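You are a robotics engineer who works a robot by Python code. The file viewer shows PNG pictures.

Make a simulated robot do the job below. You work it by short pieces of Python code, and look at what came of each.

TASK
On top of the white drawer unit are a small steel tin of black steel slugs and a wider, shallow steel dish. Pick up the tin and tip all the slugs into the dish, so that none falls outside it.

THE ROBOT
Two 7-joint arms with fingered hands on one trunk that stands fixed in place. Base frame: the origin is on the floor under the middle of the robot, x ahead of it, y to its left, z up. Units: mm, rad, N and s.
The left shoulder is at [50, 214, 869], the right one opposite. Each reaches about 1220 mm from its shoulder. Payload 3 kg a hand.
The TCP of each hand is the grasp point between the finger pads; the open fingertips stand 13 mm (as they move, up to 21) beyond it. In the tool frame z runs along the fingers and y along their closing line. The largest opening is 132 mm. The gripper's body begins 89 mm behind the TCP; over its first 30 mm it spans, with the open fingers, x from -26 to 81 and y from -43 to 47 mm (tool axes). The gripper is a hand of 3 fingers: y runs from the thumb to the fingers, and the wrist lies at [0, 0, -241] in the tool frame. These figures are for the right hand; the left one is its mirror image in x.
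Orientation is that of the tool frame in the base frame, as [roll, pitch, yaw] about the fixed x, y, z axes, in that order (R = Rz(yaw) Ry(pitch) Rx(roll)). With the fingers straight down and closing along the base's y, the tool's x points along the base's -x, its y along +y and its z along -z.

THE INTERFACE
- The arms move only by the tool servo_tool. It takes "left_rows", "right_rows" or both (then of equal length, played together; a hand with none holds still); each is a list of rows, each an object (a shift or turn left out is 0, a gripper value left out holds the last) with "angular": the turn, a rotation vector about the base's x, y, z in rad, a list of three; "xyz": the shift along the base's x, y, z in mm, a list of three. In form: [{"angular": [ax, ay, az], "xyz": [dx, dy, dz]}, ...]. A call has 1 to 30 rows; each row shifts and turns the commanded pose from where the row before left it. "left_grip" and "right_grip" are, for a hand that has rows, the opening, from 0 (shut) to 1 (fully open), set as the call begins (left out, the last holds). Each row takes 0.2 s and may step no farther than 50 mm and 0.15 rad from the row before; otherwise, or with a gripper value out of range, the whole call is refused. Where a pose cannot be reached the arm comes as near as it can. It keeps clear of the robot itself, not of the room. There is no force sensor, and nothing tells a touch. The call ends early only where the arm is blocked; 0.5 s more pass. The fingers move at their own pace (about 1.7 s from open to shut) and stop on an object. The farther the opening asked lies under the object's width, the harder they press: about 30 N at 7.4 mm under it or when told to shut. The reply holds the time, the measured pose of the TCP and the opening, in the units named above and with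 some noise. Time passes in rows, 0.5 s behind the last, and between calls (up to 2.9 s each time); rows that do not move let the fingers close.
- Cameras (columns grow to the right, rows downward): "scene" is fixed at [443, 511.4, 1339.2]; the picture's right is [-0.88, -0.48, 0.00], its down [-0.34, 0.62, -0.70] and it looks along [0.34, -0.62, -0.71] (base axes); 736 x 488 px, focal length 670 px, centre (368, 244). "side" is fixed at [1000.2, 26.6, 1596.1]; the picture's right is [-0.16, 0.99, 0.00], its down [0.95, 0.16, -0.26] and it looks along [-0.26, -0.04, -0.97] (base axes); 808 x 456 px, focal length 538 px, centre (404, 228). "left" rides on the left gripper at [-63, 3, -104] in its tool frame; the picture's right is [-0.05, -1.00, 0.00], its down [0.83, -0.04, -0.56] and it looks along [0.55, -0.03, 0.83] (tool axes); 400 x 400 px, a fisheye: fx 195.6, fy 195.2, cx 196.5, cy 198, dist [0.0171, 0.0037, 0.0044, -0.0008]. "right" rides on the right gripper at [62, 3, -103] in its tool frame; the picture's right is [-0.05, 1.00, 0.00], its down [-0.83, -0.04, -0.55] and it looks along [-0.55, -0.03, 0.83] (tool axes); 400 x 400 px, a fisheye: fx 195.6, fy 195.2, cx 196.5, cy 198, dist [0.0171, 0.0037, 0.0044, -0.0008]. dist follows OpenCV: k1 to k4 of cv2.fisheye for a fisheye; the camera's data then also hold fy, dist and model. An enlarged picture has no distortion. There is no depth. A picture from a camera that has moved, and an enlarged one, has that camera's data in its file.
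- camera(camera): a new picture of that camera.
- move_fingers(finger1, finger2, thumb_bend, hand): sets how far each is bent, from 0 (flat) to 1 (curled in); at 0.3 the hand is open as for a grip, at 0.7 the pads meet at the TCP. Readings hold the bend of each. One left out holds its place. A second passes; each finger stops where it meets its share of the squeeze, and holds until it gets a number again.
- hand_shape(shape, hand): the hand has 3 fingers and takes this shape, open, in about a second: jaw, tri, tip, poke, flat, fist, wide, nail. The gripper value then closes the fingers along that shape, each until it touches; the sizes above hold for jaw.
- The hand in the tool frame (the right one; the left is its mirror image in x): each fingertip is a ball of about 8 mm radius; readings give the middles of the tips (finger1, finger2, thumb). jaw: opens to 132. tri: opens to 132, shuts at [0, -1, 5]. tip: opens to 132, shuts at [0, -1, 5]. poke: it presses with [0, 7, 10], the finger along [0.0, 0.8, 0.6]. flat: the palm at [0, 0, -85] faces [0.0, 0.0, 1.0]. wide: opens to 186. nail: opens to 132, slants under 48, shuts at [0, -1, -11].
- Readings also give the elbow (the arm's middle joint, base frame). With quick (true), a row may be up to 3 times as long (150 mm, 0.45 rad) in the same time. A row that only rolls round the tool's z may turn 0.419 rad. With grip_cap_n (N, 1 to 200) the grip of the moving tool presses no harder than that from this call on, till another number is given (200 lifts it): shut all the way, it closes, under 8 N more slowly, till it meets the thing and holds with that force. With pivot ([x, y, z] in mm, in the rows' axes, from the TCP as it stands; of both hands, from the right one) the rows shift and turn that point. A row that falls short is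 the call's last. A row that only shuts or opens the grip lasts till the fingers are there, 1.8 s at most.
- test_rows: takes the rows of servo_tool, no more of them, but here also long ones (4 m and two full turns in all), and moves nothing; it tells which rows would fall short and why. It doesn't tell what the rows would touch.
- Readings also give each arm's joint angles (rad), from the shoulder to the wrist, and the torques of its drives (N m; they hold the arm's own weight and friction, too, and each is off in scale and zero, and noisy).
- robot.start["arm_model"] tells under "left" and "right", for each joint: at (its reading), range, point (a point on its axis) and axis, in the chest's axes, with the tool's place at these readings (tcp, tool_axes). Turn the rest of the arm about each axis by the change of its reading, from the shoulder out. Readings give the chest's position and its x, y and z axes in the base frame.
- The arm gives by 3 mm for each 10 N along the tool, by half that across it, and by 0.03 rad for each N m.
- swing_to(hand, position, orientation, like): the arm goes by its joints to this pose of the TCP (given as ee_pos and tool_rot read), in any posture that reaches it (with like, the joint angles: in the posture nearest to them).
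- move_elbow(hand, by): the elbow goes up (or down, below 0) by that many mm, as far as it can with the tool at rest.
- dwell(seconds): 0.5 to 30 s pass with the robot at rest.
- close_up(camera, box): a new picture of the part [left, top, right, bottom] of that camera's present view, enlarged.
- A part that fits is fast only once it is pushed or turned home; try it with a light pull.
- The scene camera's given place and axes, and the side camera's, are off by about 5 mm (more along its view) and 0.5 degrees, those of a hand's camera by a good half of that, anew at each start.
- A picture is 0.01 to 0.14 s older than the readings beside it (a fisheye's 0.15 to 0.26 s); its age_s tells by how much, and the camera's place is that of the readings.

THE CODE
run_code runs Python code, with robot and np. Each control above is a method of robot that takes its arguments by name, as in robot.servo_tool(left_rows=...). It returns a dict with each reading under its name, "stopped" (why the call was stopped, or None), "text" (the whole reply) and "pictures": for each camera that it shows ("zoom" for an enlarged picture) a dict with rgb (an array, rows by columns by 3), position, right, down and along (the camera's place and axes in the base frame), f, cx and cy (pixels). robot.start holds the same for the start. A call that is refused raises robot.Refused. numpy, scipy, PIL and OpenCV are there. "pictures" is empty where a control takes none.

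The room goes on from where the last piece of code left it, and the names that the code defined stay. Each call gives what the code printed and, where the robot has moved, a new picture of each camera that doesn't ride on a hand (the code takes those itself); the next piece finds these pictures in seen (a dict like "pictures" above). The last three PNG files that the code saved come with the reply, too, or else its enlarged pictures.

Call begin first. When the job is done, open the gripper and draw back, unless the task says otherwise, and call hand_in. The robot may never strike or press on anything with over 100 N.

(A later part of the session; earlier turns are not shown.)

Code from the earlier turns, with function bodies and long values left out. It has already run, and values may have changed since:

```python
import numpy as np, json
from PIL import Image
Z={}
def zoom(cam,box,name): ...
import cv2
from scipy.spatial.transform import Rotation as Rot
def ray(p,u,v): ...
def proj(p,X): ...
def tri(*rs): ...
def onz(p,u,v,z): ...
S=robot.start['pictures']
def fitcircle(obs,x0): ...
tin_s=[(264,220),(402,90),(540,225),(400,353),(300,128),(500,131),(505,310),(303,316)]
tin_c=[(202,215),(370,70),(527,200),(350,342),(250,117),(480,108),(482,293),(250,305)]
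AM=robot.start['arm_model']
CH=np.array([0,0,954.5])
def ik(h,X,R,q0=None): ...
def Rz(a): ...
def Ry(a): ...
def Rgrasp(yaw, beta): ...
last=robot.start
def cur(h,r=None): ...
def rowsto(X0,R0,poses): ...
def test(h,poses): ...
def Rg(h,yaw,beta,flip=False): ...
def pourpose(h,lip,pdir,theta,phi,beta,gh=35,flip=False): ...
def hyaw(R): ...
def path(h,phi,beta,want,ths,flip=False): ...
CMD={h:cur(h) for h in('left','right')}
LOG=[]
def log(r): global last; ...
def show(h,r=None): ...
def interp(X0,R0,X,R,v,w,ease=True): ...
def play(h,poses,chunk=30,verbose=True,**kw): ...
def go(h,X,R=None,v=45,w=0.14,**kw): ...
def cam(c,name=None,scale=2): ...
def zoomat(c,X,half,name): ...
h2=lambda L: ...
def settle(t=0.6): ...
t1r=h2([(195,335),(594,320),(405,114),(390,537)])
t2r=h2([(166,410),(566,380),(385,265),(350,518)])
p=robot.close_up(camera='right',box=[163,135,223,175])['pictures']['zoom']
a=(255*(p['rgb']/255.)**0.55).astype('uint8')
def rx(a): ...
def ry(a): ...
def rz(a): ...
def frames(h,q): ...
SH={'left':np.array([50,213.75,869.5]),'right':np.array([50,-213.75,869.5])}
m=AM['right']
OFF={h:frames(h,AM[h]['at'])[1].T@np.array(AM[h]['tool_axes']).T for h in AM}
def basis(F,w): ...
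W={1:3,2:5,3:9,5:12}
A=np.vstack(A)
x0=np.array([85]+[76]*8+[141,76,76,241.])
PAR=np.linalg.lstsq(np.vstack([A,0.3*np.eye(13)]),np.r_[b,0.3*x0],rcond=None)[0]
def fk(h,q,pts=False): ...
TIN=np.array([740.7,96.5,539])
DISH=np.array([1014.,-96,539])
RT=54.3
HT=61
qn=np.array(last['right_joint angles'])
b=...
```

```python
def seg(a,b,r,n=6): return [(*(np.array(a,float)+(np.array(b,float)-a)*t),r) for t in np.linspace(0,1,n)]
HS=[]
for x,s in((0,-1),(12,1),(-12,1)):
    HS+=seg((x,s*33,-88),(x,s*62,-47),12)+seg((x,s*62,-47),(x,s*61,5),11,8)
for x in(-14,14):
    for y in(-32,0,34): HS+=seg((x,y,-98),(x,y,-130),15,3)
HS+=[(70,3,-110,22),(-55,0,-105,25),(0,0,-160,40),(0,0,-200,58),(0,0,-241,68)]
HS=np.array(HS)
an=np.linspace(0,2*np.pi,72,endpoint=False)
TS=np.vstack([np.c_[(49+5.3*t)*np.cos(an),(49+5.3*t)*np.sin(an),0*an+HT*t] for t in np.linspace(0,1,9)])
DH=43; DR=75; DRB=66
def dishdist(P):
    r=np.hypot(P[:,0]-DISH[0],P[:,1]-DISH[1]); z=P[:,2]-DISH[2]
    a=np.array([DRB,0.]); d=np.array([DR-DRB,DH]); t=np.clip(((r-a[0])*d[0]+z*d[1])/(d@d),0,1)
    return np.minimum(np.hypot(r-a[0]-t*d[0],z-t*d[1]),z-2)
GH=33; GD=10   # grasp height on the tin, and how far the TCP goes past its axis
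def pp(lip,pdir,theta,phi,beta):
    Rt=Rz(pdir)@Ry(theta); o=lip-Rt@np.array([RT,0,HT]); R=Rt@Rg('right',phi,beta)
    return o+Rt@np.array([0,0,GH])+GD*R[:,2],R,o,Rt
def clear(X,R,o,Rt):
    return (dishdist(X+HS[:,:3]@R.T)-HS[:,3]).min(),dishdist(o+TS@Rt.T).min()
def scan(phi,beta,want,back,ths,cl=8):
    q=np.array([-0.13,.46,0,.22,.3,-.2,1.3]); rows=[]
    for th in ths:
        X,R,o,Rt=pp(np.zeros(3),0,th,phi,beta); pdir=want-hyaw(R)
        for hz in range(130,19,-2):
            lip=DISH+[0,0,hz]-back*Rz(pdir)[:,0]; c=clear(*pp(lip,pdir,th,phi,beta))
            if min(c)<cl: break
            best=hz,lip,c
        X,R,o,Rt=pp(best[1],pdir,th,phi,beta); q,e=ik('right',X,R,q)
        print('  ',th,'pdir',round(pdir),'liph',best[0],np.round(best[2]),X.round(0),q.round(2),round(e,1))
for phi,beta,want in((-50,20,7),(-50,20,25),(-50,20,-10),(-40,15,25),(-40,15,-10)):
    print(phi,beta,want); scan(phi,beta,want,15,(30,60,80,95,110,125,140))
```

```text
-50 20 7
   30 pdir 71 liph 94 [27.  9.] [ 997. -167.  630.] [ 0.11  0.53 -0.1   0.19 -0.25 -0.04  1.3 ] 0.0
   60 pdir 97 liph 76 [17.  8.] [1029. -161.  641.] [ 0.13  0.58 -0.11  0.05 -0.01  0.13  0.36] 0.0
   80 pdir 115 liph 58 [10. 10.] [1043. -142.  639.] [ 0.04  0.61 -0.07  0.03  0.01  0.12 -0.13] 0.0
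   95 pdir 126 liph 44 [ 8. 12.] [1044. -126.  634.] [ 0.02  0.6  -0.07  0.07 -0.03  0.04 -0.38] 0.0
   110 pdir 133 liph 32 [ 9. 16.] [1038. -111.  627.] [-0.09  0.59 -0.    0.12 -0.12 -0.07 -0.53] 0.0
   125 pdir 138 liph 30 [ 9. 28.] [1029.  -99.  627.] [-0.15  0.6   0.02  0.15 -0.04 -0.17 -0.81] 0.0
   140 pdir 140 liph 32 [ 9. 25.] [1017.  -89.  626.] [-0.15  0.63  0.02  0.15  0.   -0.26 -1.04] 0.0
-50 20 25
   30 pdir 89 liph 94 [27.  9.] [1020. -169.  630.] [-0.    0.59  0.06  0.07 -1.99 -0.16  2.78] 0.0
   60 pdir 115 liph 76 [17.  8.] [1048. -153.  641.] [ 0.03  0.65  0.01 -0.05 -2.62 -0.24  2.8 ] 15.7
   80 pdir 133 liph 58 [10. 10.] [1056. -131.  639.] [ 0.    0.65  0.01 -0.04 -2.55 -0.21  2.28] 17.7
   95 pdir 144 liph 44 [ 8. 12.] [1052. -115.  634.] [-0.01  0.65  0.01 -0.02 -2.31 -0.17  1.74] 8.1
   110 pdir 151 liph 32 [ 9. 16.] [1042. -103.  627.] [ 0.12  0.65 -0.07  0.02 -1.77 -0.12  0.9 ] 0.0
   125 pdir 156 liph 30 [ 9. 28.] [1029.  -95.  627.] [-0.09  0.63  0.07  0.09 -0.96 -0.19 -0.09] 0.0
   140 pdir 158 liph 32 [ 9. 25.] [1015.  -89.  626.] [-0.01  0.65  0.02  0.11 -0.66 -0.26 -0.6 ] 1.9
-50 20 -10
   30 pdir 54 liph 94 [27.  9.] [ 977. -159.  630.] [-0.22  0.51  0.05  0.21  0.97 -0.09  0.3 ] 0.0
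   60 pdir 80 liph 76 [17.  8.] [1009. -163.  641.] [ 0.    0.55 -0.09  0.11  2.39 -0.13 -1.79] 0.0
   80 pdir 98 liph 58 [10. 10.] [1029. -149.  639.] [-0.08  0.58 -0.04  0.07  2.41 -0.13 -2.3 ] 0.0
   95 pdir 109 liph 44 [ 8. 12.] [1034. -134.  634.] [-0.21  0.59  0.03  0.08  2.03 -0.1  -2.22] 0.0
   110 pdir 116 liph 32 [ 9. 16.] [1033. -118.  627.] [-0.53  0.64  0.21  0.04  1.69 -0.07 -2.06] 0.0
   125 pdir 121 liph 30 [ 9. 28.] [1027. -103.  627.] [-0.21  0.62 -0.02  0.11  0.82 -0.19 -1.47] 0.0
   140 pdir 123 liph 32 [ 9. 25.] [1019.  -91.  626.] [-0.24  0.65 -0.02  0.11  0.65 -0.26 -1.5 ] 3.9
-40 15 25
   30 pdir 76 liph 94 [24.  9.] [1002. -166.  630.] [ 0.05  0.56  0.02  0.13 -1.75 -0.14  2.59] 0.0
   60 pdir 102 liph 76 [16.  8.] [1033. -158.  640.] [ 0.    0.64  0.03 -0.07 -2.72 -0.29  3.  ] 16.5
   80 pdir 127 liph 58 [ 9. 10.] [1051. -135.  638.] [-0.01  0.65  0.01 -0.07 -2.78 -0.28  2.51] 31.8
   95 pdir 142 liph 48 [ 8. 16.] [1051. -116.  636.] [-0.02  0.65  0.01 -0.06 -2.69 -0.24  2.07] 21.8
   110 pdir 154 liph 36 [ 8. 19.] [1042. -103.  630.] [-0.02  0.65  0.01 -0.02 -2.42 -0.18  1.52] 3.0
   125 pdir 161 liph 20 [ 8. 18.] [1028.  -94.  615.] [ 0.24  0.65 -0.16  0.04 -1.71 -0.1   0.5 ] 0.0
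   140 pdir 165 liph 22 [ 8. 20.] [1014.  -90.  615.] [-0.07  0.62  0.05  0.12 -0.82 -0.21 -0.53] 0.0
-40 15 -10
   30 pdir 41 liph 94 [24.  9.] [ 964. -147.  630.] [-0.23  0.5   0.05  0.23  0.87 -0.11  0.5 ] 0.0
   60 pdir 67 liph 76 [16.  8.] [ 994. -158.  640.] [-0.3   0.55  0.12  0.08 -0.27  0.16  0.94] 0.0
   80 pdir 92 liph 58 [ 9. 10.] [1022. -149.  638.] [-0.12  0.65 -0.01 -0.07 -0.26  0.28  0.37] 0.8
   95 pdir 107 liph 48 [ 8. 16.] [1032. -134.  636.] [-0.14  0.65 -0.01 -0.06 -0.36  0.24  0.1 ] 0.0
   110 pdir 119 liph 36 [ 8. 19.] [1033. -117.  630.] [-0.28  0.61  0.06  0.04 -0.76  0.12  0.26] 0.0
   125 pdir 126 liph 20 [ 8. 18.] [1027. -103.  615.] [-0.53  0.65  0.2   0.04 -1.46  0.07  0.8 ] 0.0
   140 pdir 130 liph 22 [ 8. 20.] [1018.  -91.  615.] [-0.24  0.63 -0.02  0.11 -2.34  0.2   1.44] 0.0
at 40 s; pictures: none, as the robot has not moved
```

```python
def scan(phi,beta,want,back,ths,cl=8,dx=0):
    q=np.array([-0.13,.46,0,.22,.3,-.2,1.3]); rows=[]
    for th in ths:
        X,R,o,Rt=pp(np.zeros(3),0,th,phi,beta); pdir=want-hyaw(R)
        for hz in range(130,19,-2):
            lip=DISH+[dx,0,hz]-back*Rz(pdir)[:,0]; c=clear(*pp(lip,pdir,th,phi,beta))
            if min(c)<cl: break
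            best=hz,lip,c
        X,R,o,Rt=pp(best[1],pdir,th,phi,beta); q,e=ik('right',X,R,q)
        print('  ',th,'pdir',round(pdir),'liph',best[0],np.round(best[2]),X.round(0),q.round(2),round(e,1))
for phi,beta,want,back in((-60,12,5,12),(-66,10,5,12),(-72,8,5,12),(-60,12,5,0),(-60,15,5,8)):
    print(phi,beta,want,back); scan(phi,beta,want,back,(30,60,80,95,110,125,140),dx=-3)
```

```text
-60 12 5 12
   30 pdir 74 liph 94 [27.  9.] [1000. -166.  632.] [-0.02  0.54 -0.01  0.22 -0.09 -0.16  1.13] 0.0
   60 pdir 91 liph 74 [19.  8.] [1020. -159.  641.] [-0.08  0.54  0.03  0.17 -0.28 -0.06  0.73] 0.0
   80 pdir 103 liph 56 [12.  8.] [1031. -143.  638.] [-0.14  0.56  0.05  0.14 -0.36 -0.05  0.42] 0.0
   95 pdir 111 liph 44 [ 9. 12.] [1033. -128.  635.] [-0.21  0.57  0.09  0.14 -0.25 -0.07  0.03] 0.0
   110 pdir 118 liph 38 [ 8. 23.] [1030. -113.  634.] [-0.21  0.58  0.07  0.15 -0.06 -0.12 -0.42] 0.0
   125 pdir 123 liph 36 [10. 29.] [1023.  -98.  633.] [-0.18  0.59  0.03  0.17  0.04 -0.19 -0.75] 0.0
   140 pdir 126 liph 34 [ 9. 23.] [1014.  -86.  628.] [-0.18  0.61  0.02  0.16  0.08 -0.26 -1.01] 0.0
-66 10 5 12
   30 pdir 79 liph 94 [27.  9.] [1006. -167.  632.] [-0.02  0.55 -0.01  0.21 -0.09 -0.2   1.11] 0.0
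   60 pdir 92 liph 74 [18.  8.] [1022. -159.  642.] [-0.09  0.55  0.03  0.18 -0.16 -0.12  0.63] 0.0
   80 pdir 101 liph 56 [10.  8.] [1030. -143.  639.] [-0.12  0.56  0.04  0.16 -0.14 -0.11  0.23] 0.0
   95 pdir 108 liph 48 [ 8. 16.] [1031. -129.  640.] [-0.14  0.57  0.04  0.16 -0.06 -0.13 -0.11] 0.0
   110 pdir 113 liph 44 [10. 28.] [1028. -113.  640.] [-0.15  0.58  0.03  0.17  0.01 -0.17 -0.43] 0.0
   125 pdir 117 liph 38 [ 8. 30.] [1022.  -99.  635.] [-0.16  0.6   0.02  0.17  0.05 -0.22 -0.72] 0.0
   140 pdir 120 liph 36 [ 9. 25.] [1015.  -85.  630.] [-0.18  0.62  0.02  0.16  0.08 -0.27 -0.98] 0.0
-72 8 5 12
   30 pdir 83 liph 94 [24.  9.] [1012. -168.  633.] [-0.03  0.57 -0.    0.2  -0.09 -0.23  1.1 ] 0.0
   60 pdir 93 liph 74 [15.  8.] [1024. -158.  643.] [-0.08  0.56  0.03  0.19 -0.11 -0.18  0.59] 0.0
   80 pdir 100 liph 60 [ 9. 12.] [1029. -143.  644.] [-0.11  0.57  0.03  0.17 -0.08 -0.17  0.2 ] 0.0
   95 pdir 105 liph 54 [10. 22.] [1030. -129.  647.] [-0.12  0.58  0.02  0.17 -0.03 -0.18 -0.11] 0.0
   110 pdir 109 liph 46 [ 8. 30.] [1027. -114.  643.] [-0.14  0.59  0.02  0.17  0.02 -0.21 -0.4 ] 0.0
   125 pdir 112 liph 40 [ 8. 32.] [1022.  -99.  638.] [-0.16  0.61  0.02  0.16  0.05 -0.24 -0.68] 0.0
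   140 pdir 114 liph 36 [ 9. 25.] [1016.  -85.  630.] [-0.18  0.63  0.01  0.15  0.08 -0.27 -0.95] 0.0
-60 12 5 0
   30 pdir 74 liph 90 [26.  9.] [1004. -154.  628.] [-0.04  0.55 -0.01  0.21 -0.06 -0.16  1.11] 0.0
   60 pdir 91 liph 66 [16.  8.] [1020. -147.  633.] [-0.11  0.55  0.03  0.16 -0.23 -0.06  0.7 ] 0.0
   80 pdir 103 liph 48 [ 9. 10.] [1028. -131.  630.] [-0.18  0.57  0.06  0.14 -0.3  -0.05  0.37] 0.0
   95 pdir 111 liph 42 [ 9. 18.] [1028. -117.  633.] [-0.23  0.57  0.09  0.14 -0.17 -0.08 -0.04] 0.0
   110 pdir 118 liph 38 [10. 29.] [1024. -102.  634.] [-0.21  0.57  0.06  0.16 -0.   -0.13 -0.47] 0.0
   125 pdir 123 liph 34 [ 9. 26.] [1016.  -88.  631.] [-0.19  0.58  0.03  0.18  0.07 -0.2  -0.78] 0.0
   140 pdir 126 liph 34 [ 9. 20.] [1007.  -76.  628.] [-0.19  0.61  0.02  0.18  0.1  -0.27 -1.02] 0.0
-60 15 5 8
   30 pdir 76 liph 92 [27.  8.] [1003. -162.  629.] [-0.02  0.54 -0.01  0.21 -0.09 -0.13  1.12] 0.0
   60 pdir 94 liph 72 [19.  9.] [1023. -155.  639.] [-0.07  0.55  0.02  0.15 -0.34 -0.04  0.77] 0.0
   80 pdir 107 liph 54 [12.  9.] [1032. -138.  636.] [-0.16  0.57  0.06  0.13 -0.42 -0.04  0.46] 0.0
   95 pdir 115 liph 44 [10. 14.] [1033. -124.  635.] [-0.25  0.58  0.1   0.13 -0.26 -0.08  0.02] 0.0
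   110 pdir 121 liph 38 [ 8. 25.] [1028. -109.  634.] [-0.22  0.58  0.07  0.16 -0.04 -0.14 -0.45] 0.0
   125 pdir 125 liph 36 [ 9. 29.] [1021.  -95.  633.] [-0.18  0.59  0.03  0.17  0.05 -0.21 -0.77] 0.0
   140 pdir 128 liph 34 [ 8. 22.] [1011.  -83.  628.] [-0.18  0.62  0.02  0.16  0.09 -0.28 -1.02] 0.0
at 40 s; pictures: none, as the robot has not moved
```

```python
BETA=11; PHI=-62; GH=32; GD=10; GY=15
RG=Rg('right',GY,BETA); XG=TIN+[0,0,GH]+GD*RG[:,2]
go('right',XG-95*RG[:,2],RG,v=25,chunk=10); settle()
def overlay(p,name,curves=(),pts=(),scale=2):
    im=cv2.resize(p['rgb'],None,fx=scale,fy=scale,interpolation=cv2.INTER_CUBIC)
    for c in curves:
        for u,v in (proj(p,c)+.5)*scale-.5: cv2.circle(im,(int(round(u)),int(round(v))),1,(255,0,0),-1)
    for X in pts:
        u,v=(proj(p,X)[0]+.5)*scale-.5; cv2.circle(im,(int(round(u)),int(round(v))),4,(0,255,255),1)
    Image.fromarray(im).save(name+'.png')
circ=lambda c,r:np.array(c)+np.c_[r*np.cos(an),r*np.sin(an),0*an]
def tips(h='right'):
    X,R=cur(h); return X+np.array(last[h+'_fingertips'])@R.T
def zoomp(c,X,half):
    p=robot.camera(camera=c)['pictures'][c]; u,v=proj(p,X)[0]
    return robot.close_up(camera=c,box=[int(u-half),int(v-half),int(u+half),int(v+half)])['pictures']['zoom']
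tc=[circ(TIN+[0,0,HT],RT),circ(TIN,49)]
overlay(zoomp('right',TIN+[-40,-10,30],120),'o1',tc,tips())
overlay(zoomp('side',TIN+[-50,-10,40],65),'o2',tc,tips(),scale=1)
overlay(zoomp('scene',TIN+[-50,-10,40],90),'o3',tc,tips(),scale=1)
```

```text
right t 41.6 pos [659.8  75.2 585.1] err [-0.3  0.3 -2.1] [ 0.001 -0.001 -0.   ] w 132.2 q [-0.337, 0.524, -0.36, 0.485, 0.777, -0.546, 1.833] stopped None
at 42 s; pictures: scene, side, o1.png, o2.png, o3.png
```

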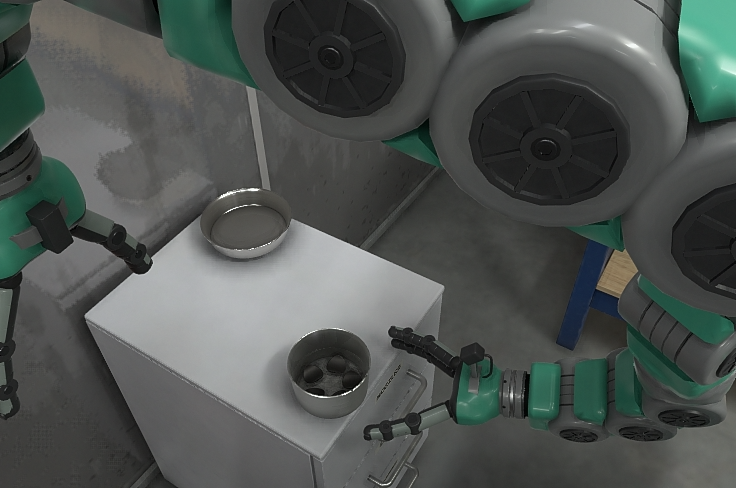

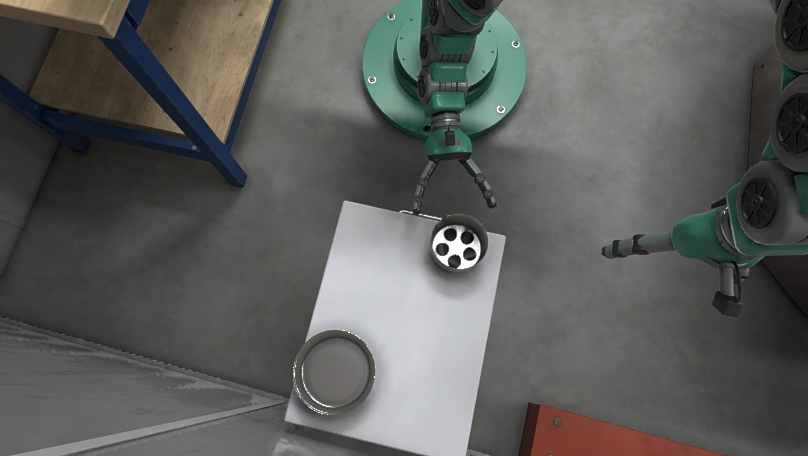

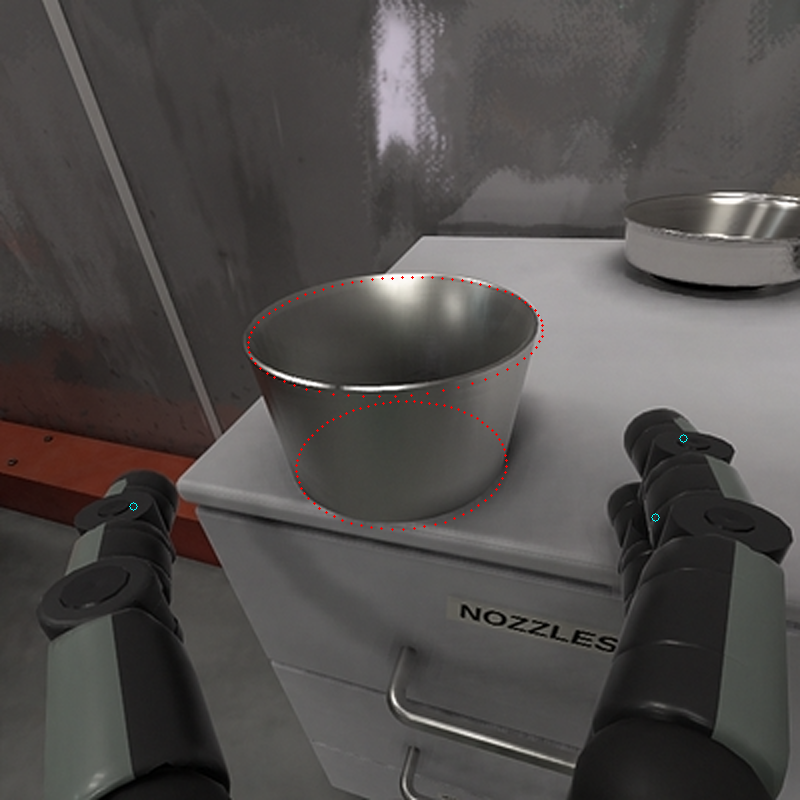

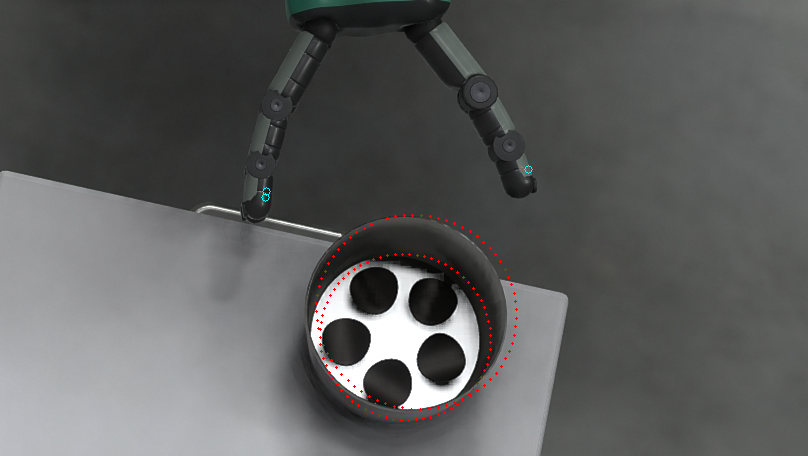

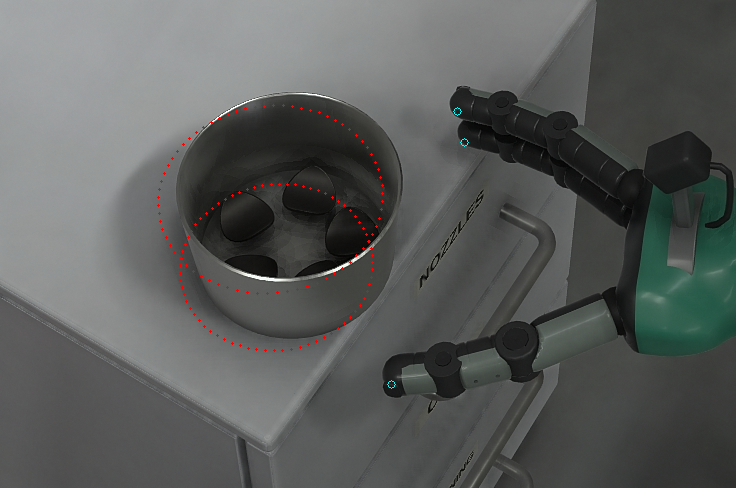

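```python
TIN=np.array([736.,95.3,539]); XG=TIN+[0,0,GH+1.5]+GD*RG[:,2]
go('right',XG-35*RG[:,2],RG,v=15); 
go('right',XG,RG,v=8); settle()
tc=[circ(TIN+[0,0,HT],RT),circ(TIN,49)]
overlay(cam('right'),'o1',tc,tips())
overlay(zoomp('side',TIN+[-20,-5,40],55),'o2',tc,tips(),scale=1)
overlay(zoomp('scene',TIN+[-20,-5,40],80),'o3',tc,tips(),scale=1)
```

```text
right t 43.7 pos [712.6  89.  577.5] err [0.3 0.1 0.2] [ 0.001 -0.    -0.001] w 132.2 q [-0.227, 0.536, -0.333, 0.431, 0.627, -0.515, 1.662] stopped None
right t 45.6 pos [745.5  95.6 570.6] err [ 0.  -2.2  0. ] [ 0.001  0.    -0.001] w 132.2 q [-0.183, 0.55, -0.309, 0.394, 0.539, -0.489, 1.571] stopped None
at 46 s; pictures: scene, side, o1.png, o2.png, o3.png
```

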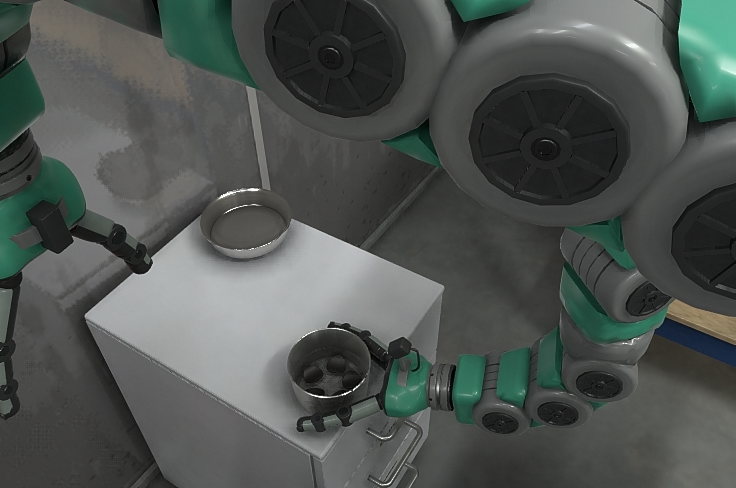

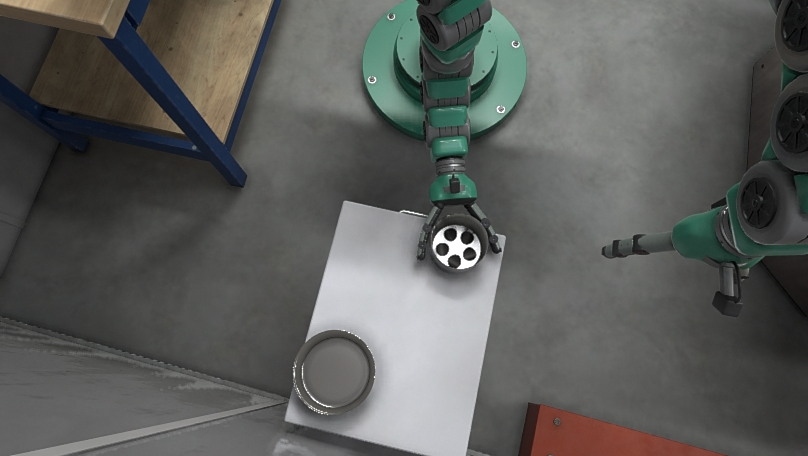

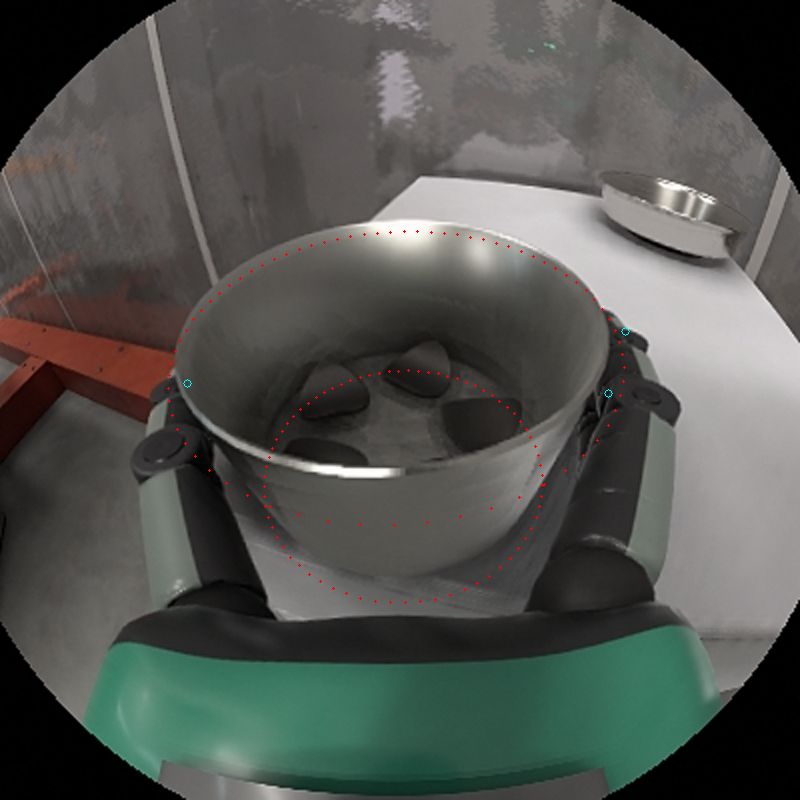

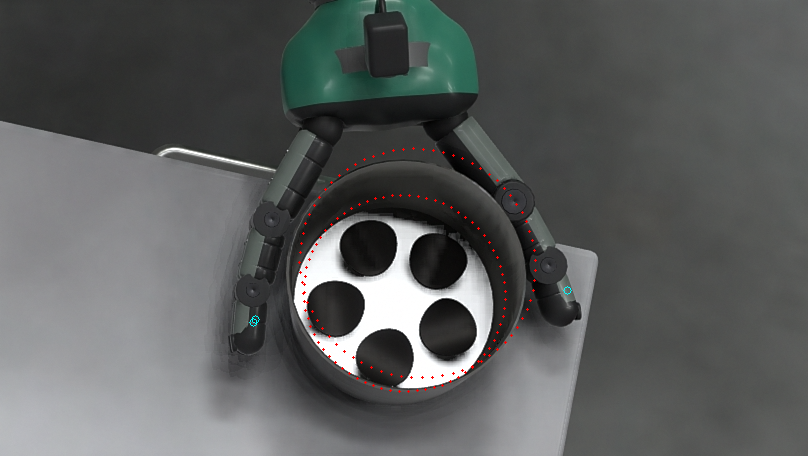

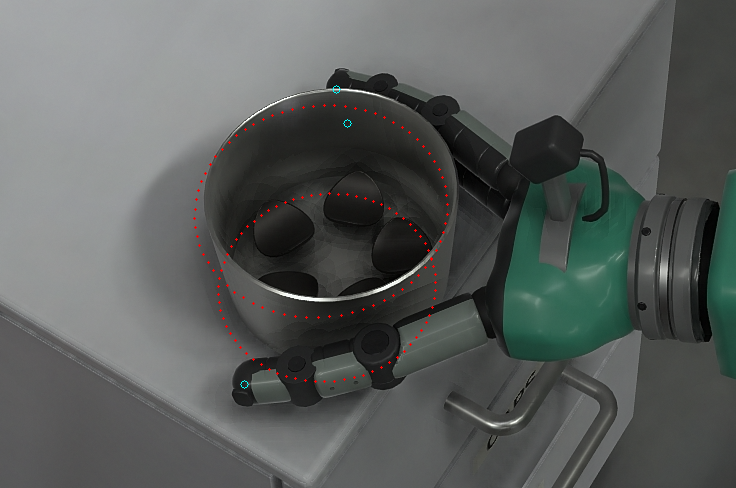

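```python
r=robot.servo_tool(right_rows=[{'xyz':[0,0,0]}]*6,right_grip=0.0,grip_cap_n=25); log(r); show('right')
settle(); print(last['right_width'],last['right_bend'],last['right_fingertips'],last['right_joint torques'])
overlay(cam('right'),'o1')
overlay(zoomp('side',TIN+[-20,-5,40],55),'o2',tc,tips(),scale=1)
overlay(zoomp('scene',TIN+[-20,-5,40],80),'o3',tc,tips(),scale=1)
```

```text
right t 49.1 pos [745.2  95.7 570.3] err [-0.3 -2.1 -0.3] [ 0.001  0.001 -0.001] w 93.0 q [-0.183, 0.55, -0.309, 0.394, 0.539, -0.489, 1.571] stopped None
93.0 [0.42, 0.43, 0.42] [[12.3, 54.2, 4.9], [-12.1, 52.6, 5.1], [0.4, -55.2, 3.2]] [-1.22, -17.58, 0.16, -1.17, 0.13, -1.65, 0.28]
at 50 s; pictures: scene, side, o1.png, o2.png, o3.png
```

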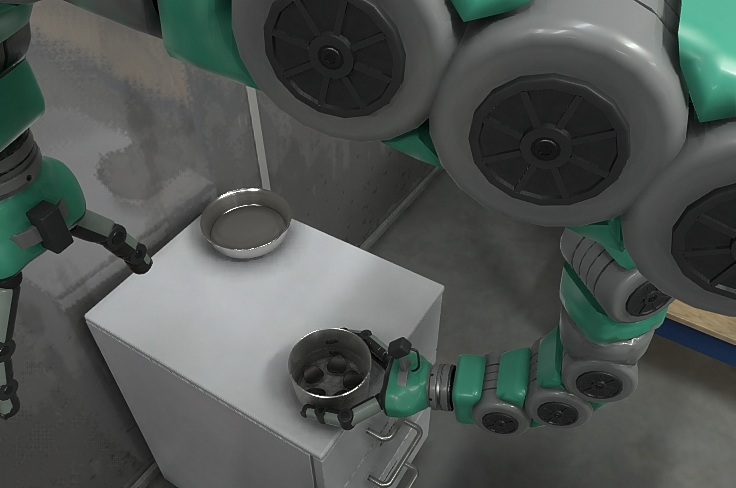

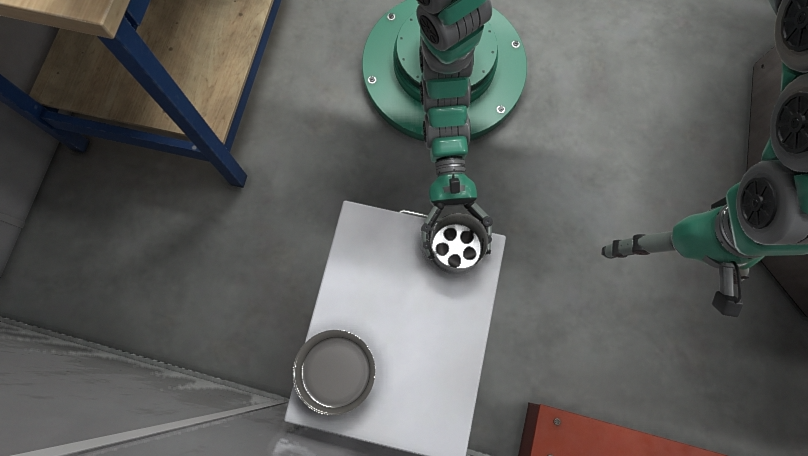

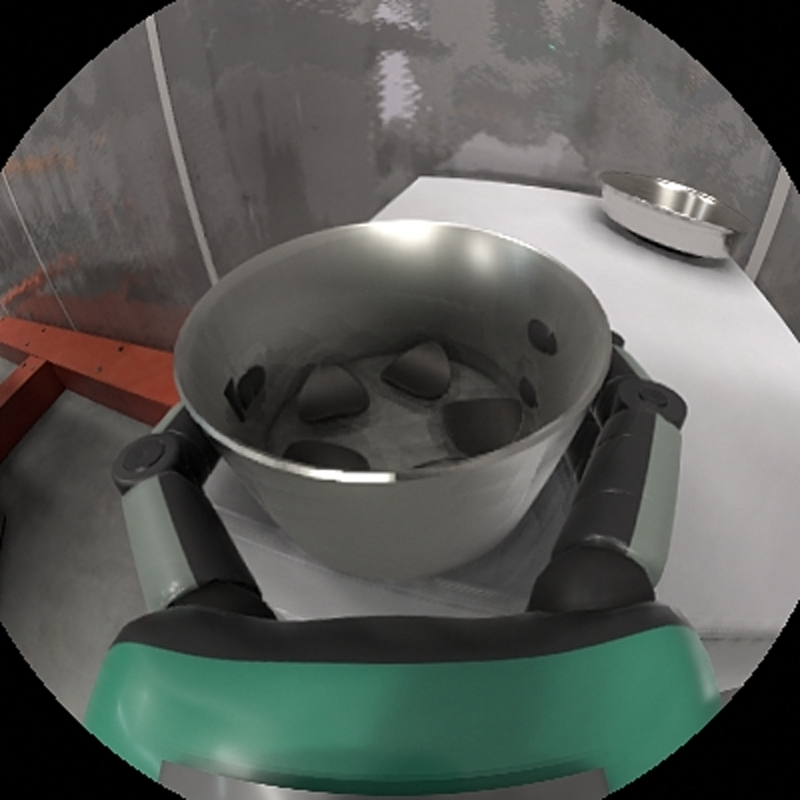

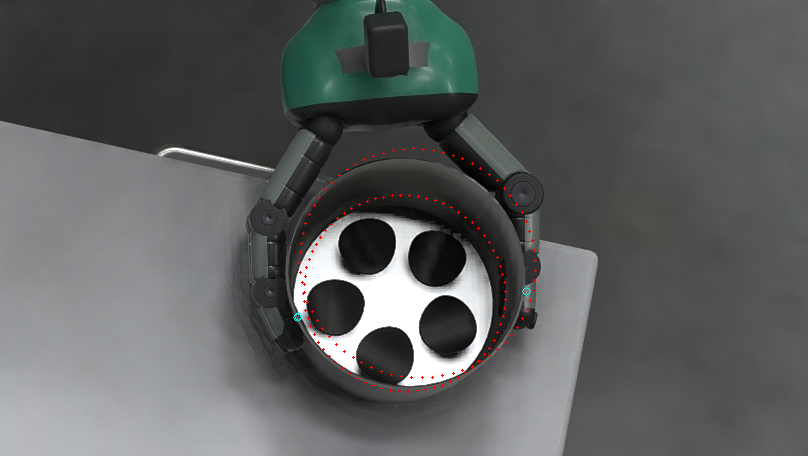

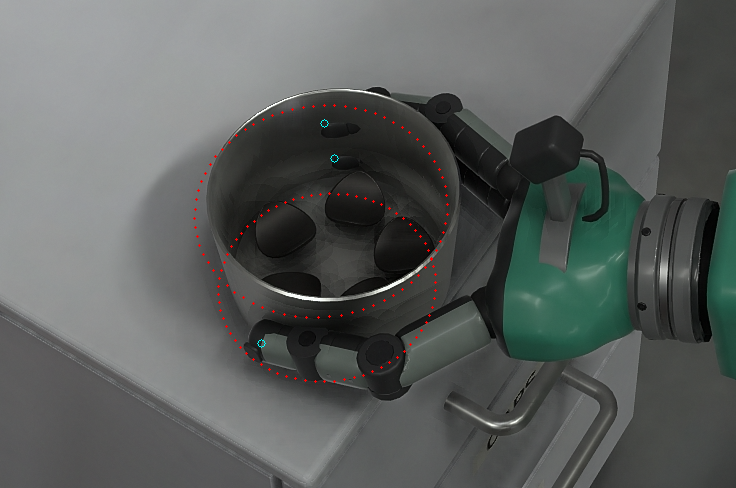

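```python
G0=cur('right'); CG=CMD['right']; pg0=cam('right')
go('right',XG+[0,0,80],RG,v=12); settle()
print(last['right_width'],last['right_joint torques'])
pg1=cam('right')
Image.fromarray(np.hstack([pg0['rgb'],pg1['rgb']])).resize((1600,800),Image.LANCZOS).save('o1.png')
Z['held_s']=zoomp('side',TIN+[-20,-5,120],55); Z['held_c']=zoomp('scene',TIN+[-20,-5,120],80); HELD=cur('right')
overlay(Z['held_s'],'o2',[],tips(),scale=1);overlay(Z['held_c'],'o3',[],tips(),scale=1)
```

```text
right t 52.2 pos [745.6  96.7 648. ] err [ 0.1 -1.1 -2.6] [ 0.001  0.001 -0.001] w 92.7 q [-0.262, 0.471, -0.34, 0.45, 0.644, -0.469, 1.719] stopped None
92.7 [-0.99, -19.61, 1.29, -1.49, 0.41, -2.26, 0.19]
at 53 s; pictures: scene, side, o1.png, o2.png, o3.png
```

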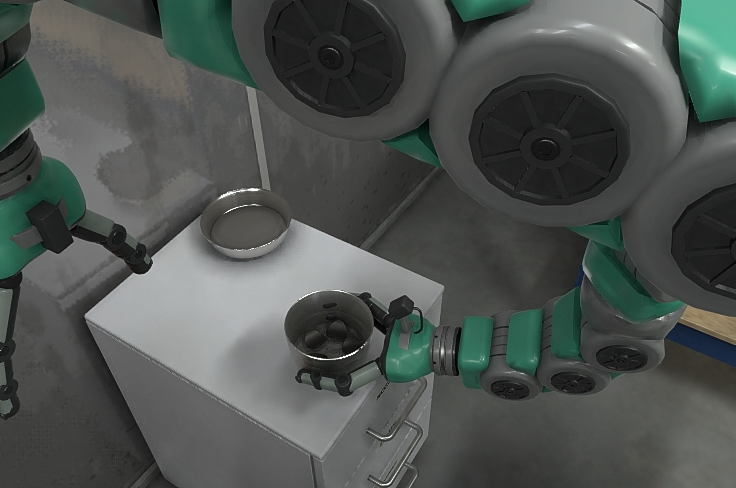

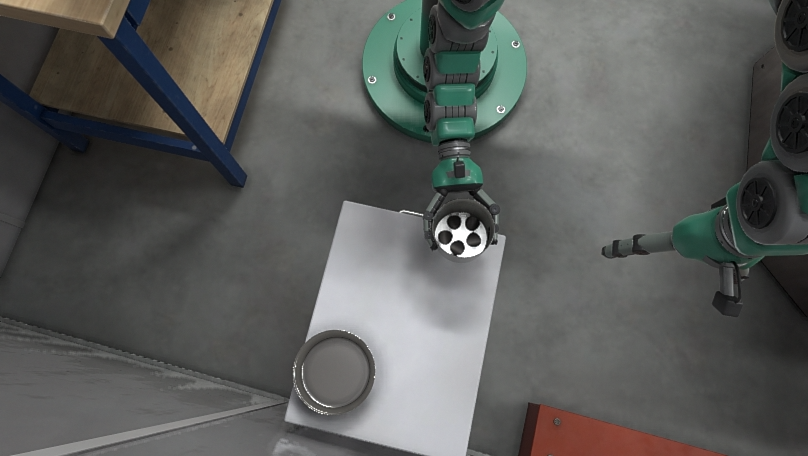

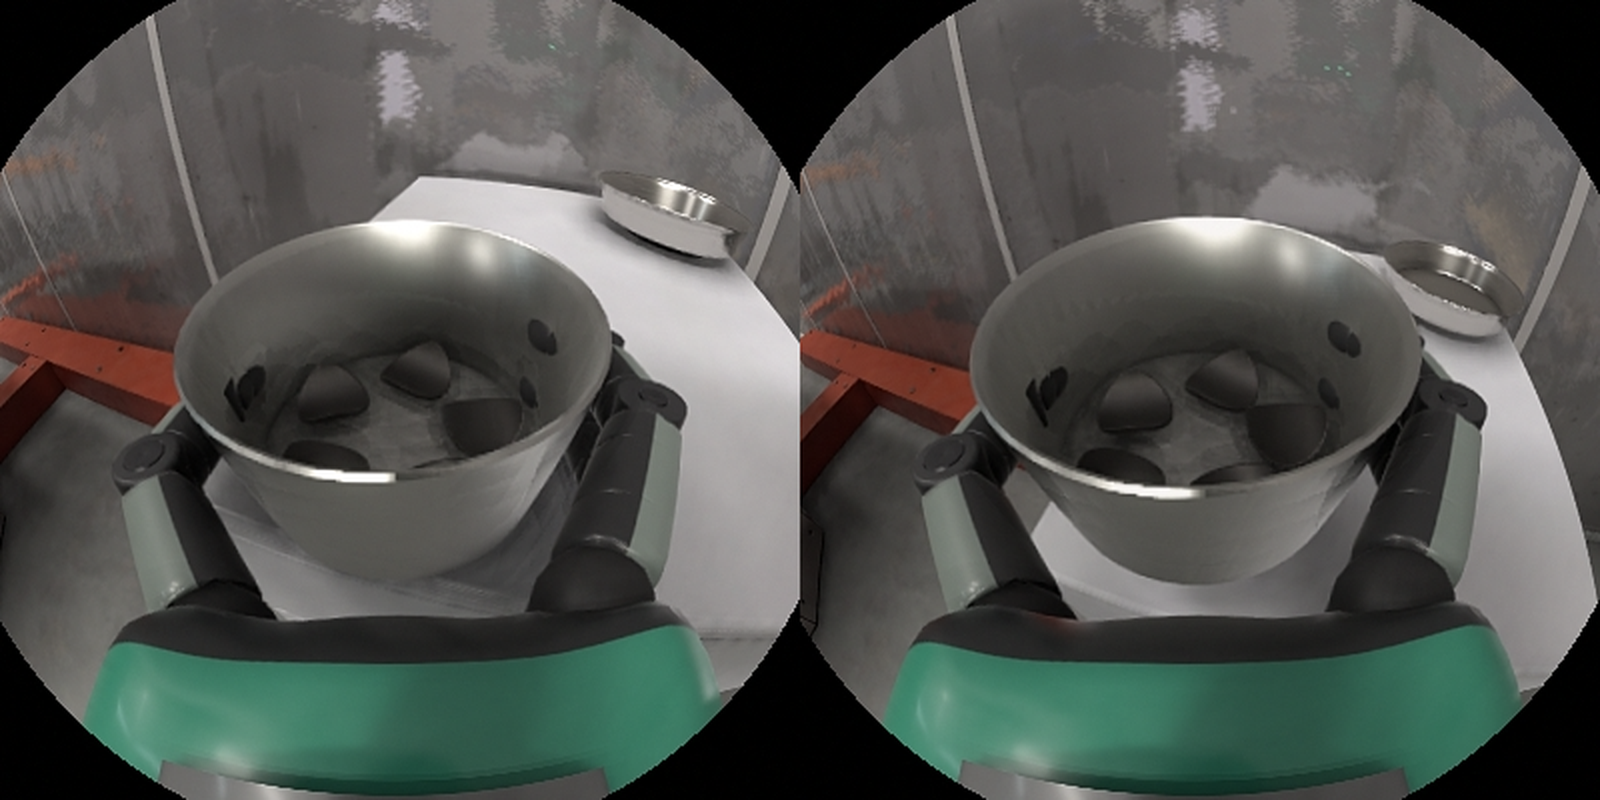

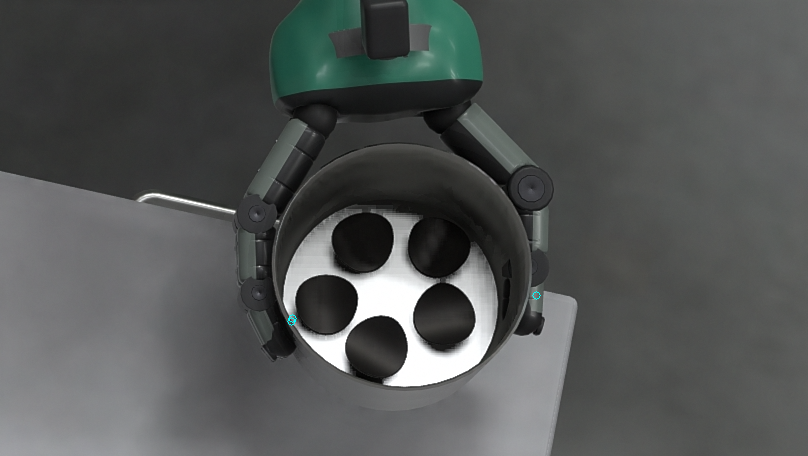

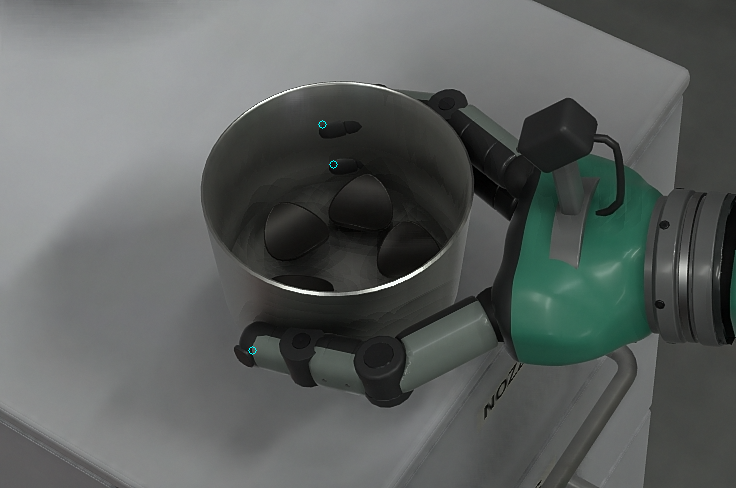

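```python
settle(4); pg2=cam('right')
def ellfit(p,rim,base,x0):
    # pose of tin in the tool frame of picture p: x=[origin(3), tilt(2)] applied to nominal
    pass
a=np.hstack([pg1['rgb'][90:310,70:330],pg2['rgb'][90:310,70:330]])
Image.fromarray(a).resize((1560,660),Image.LANCZOS).save('o1.png')
d=np.abs(pg1['rgb'].astype(int)-pg2['rgb']).sum(2); Image.fromarray(np.clip(d*3,0,255).astype('uint8')).resize((800,800)).save('o2.png')
print(last['right_width'],last['right_fingertips'])
```

```text
92.7 [[12.3, 54.2, 4.9], [-12.1, 52.6, 5.1], [0.1, -54.5, 3.9]]
at 57 s; pictures: scene, side, o1.png, o2.png
```

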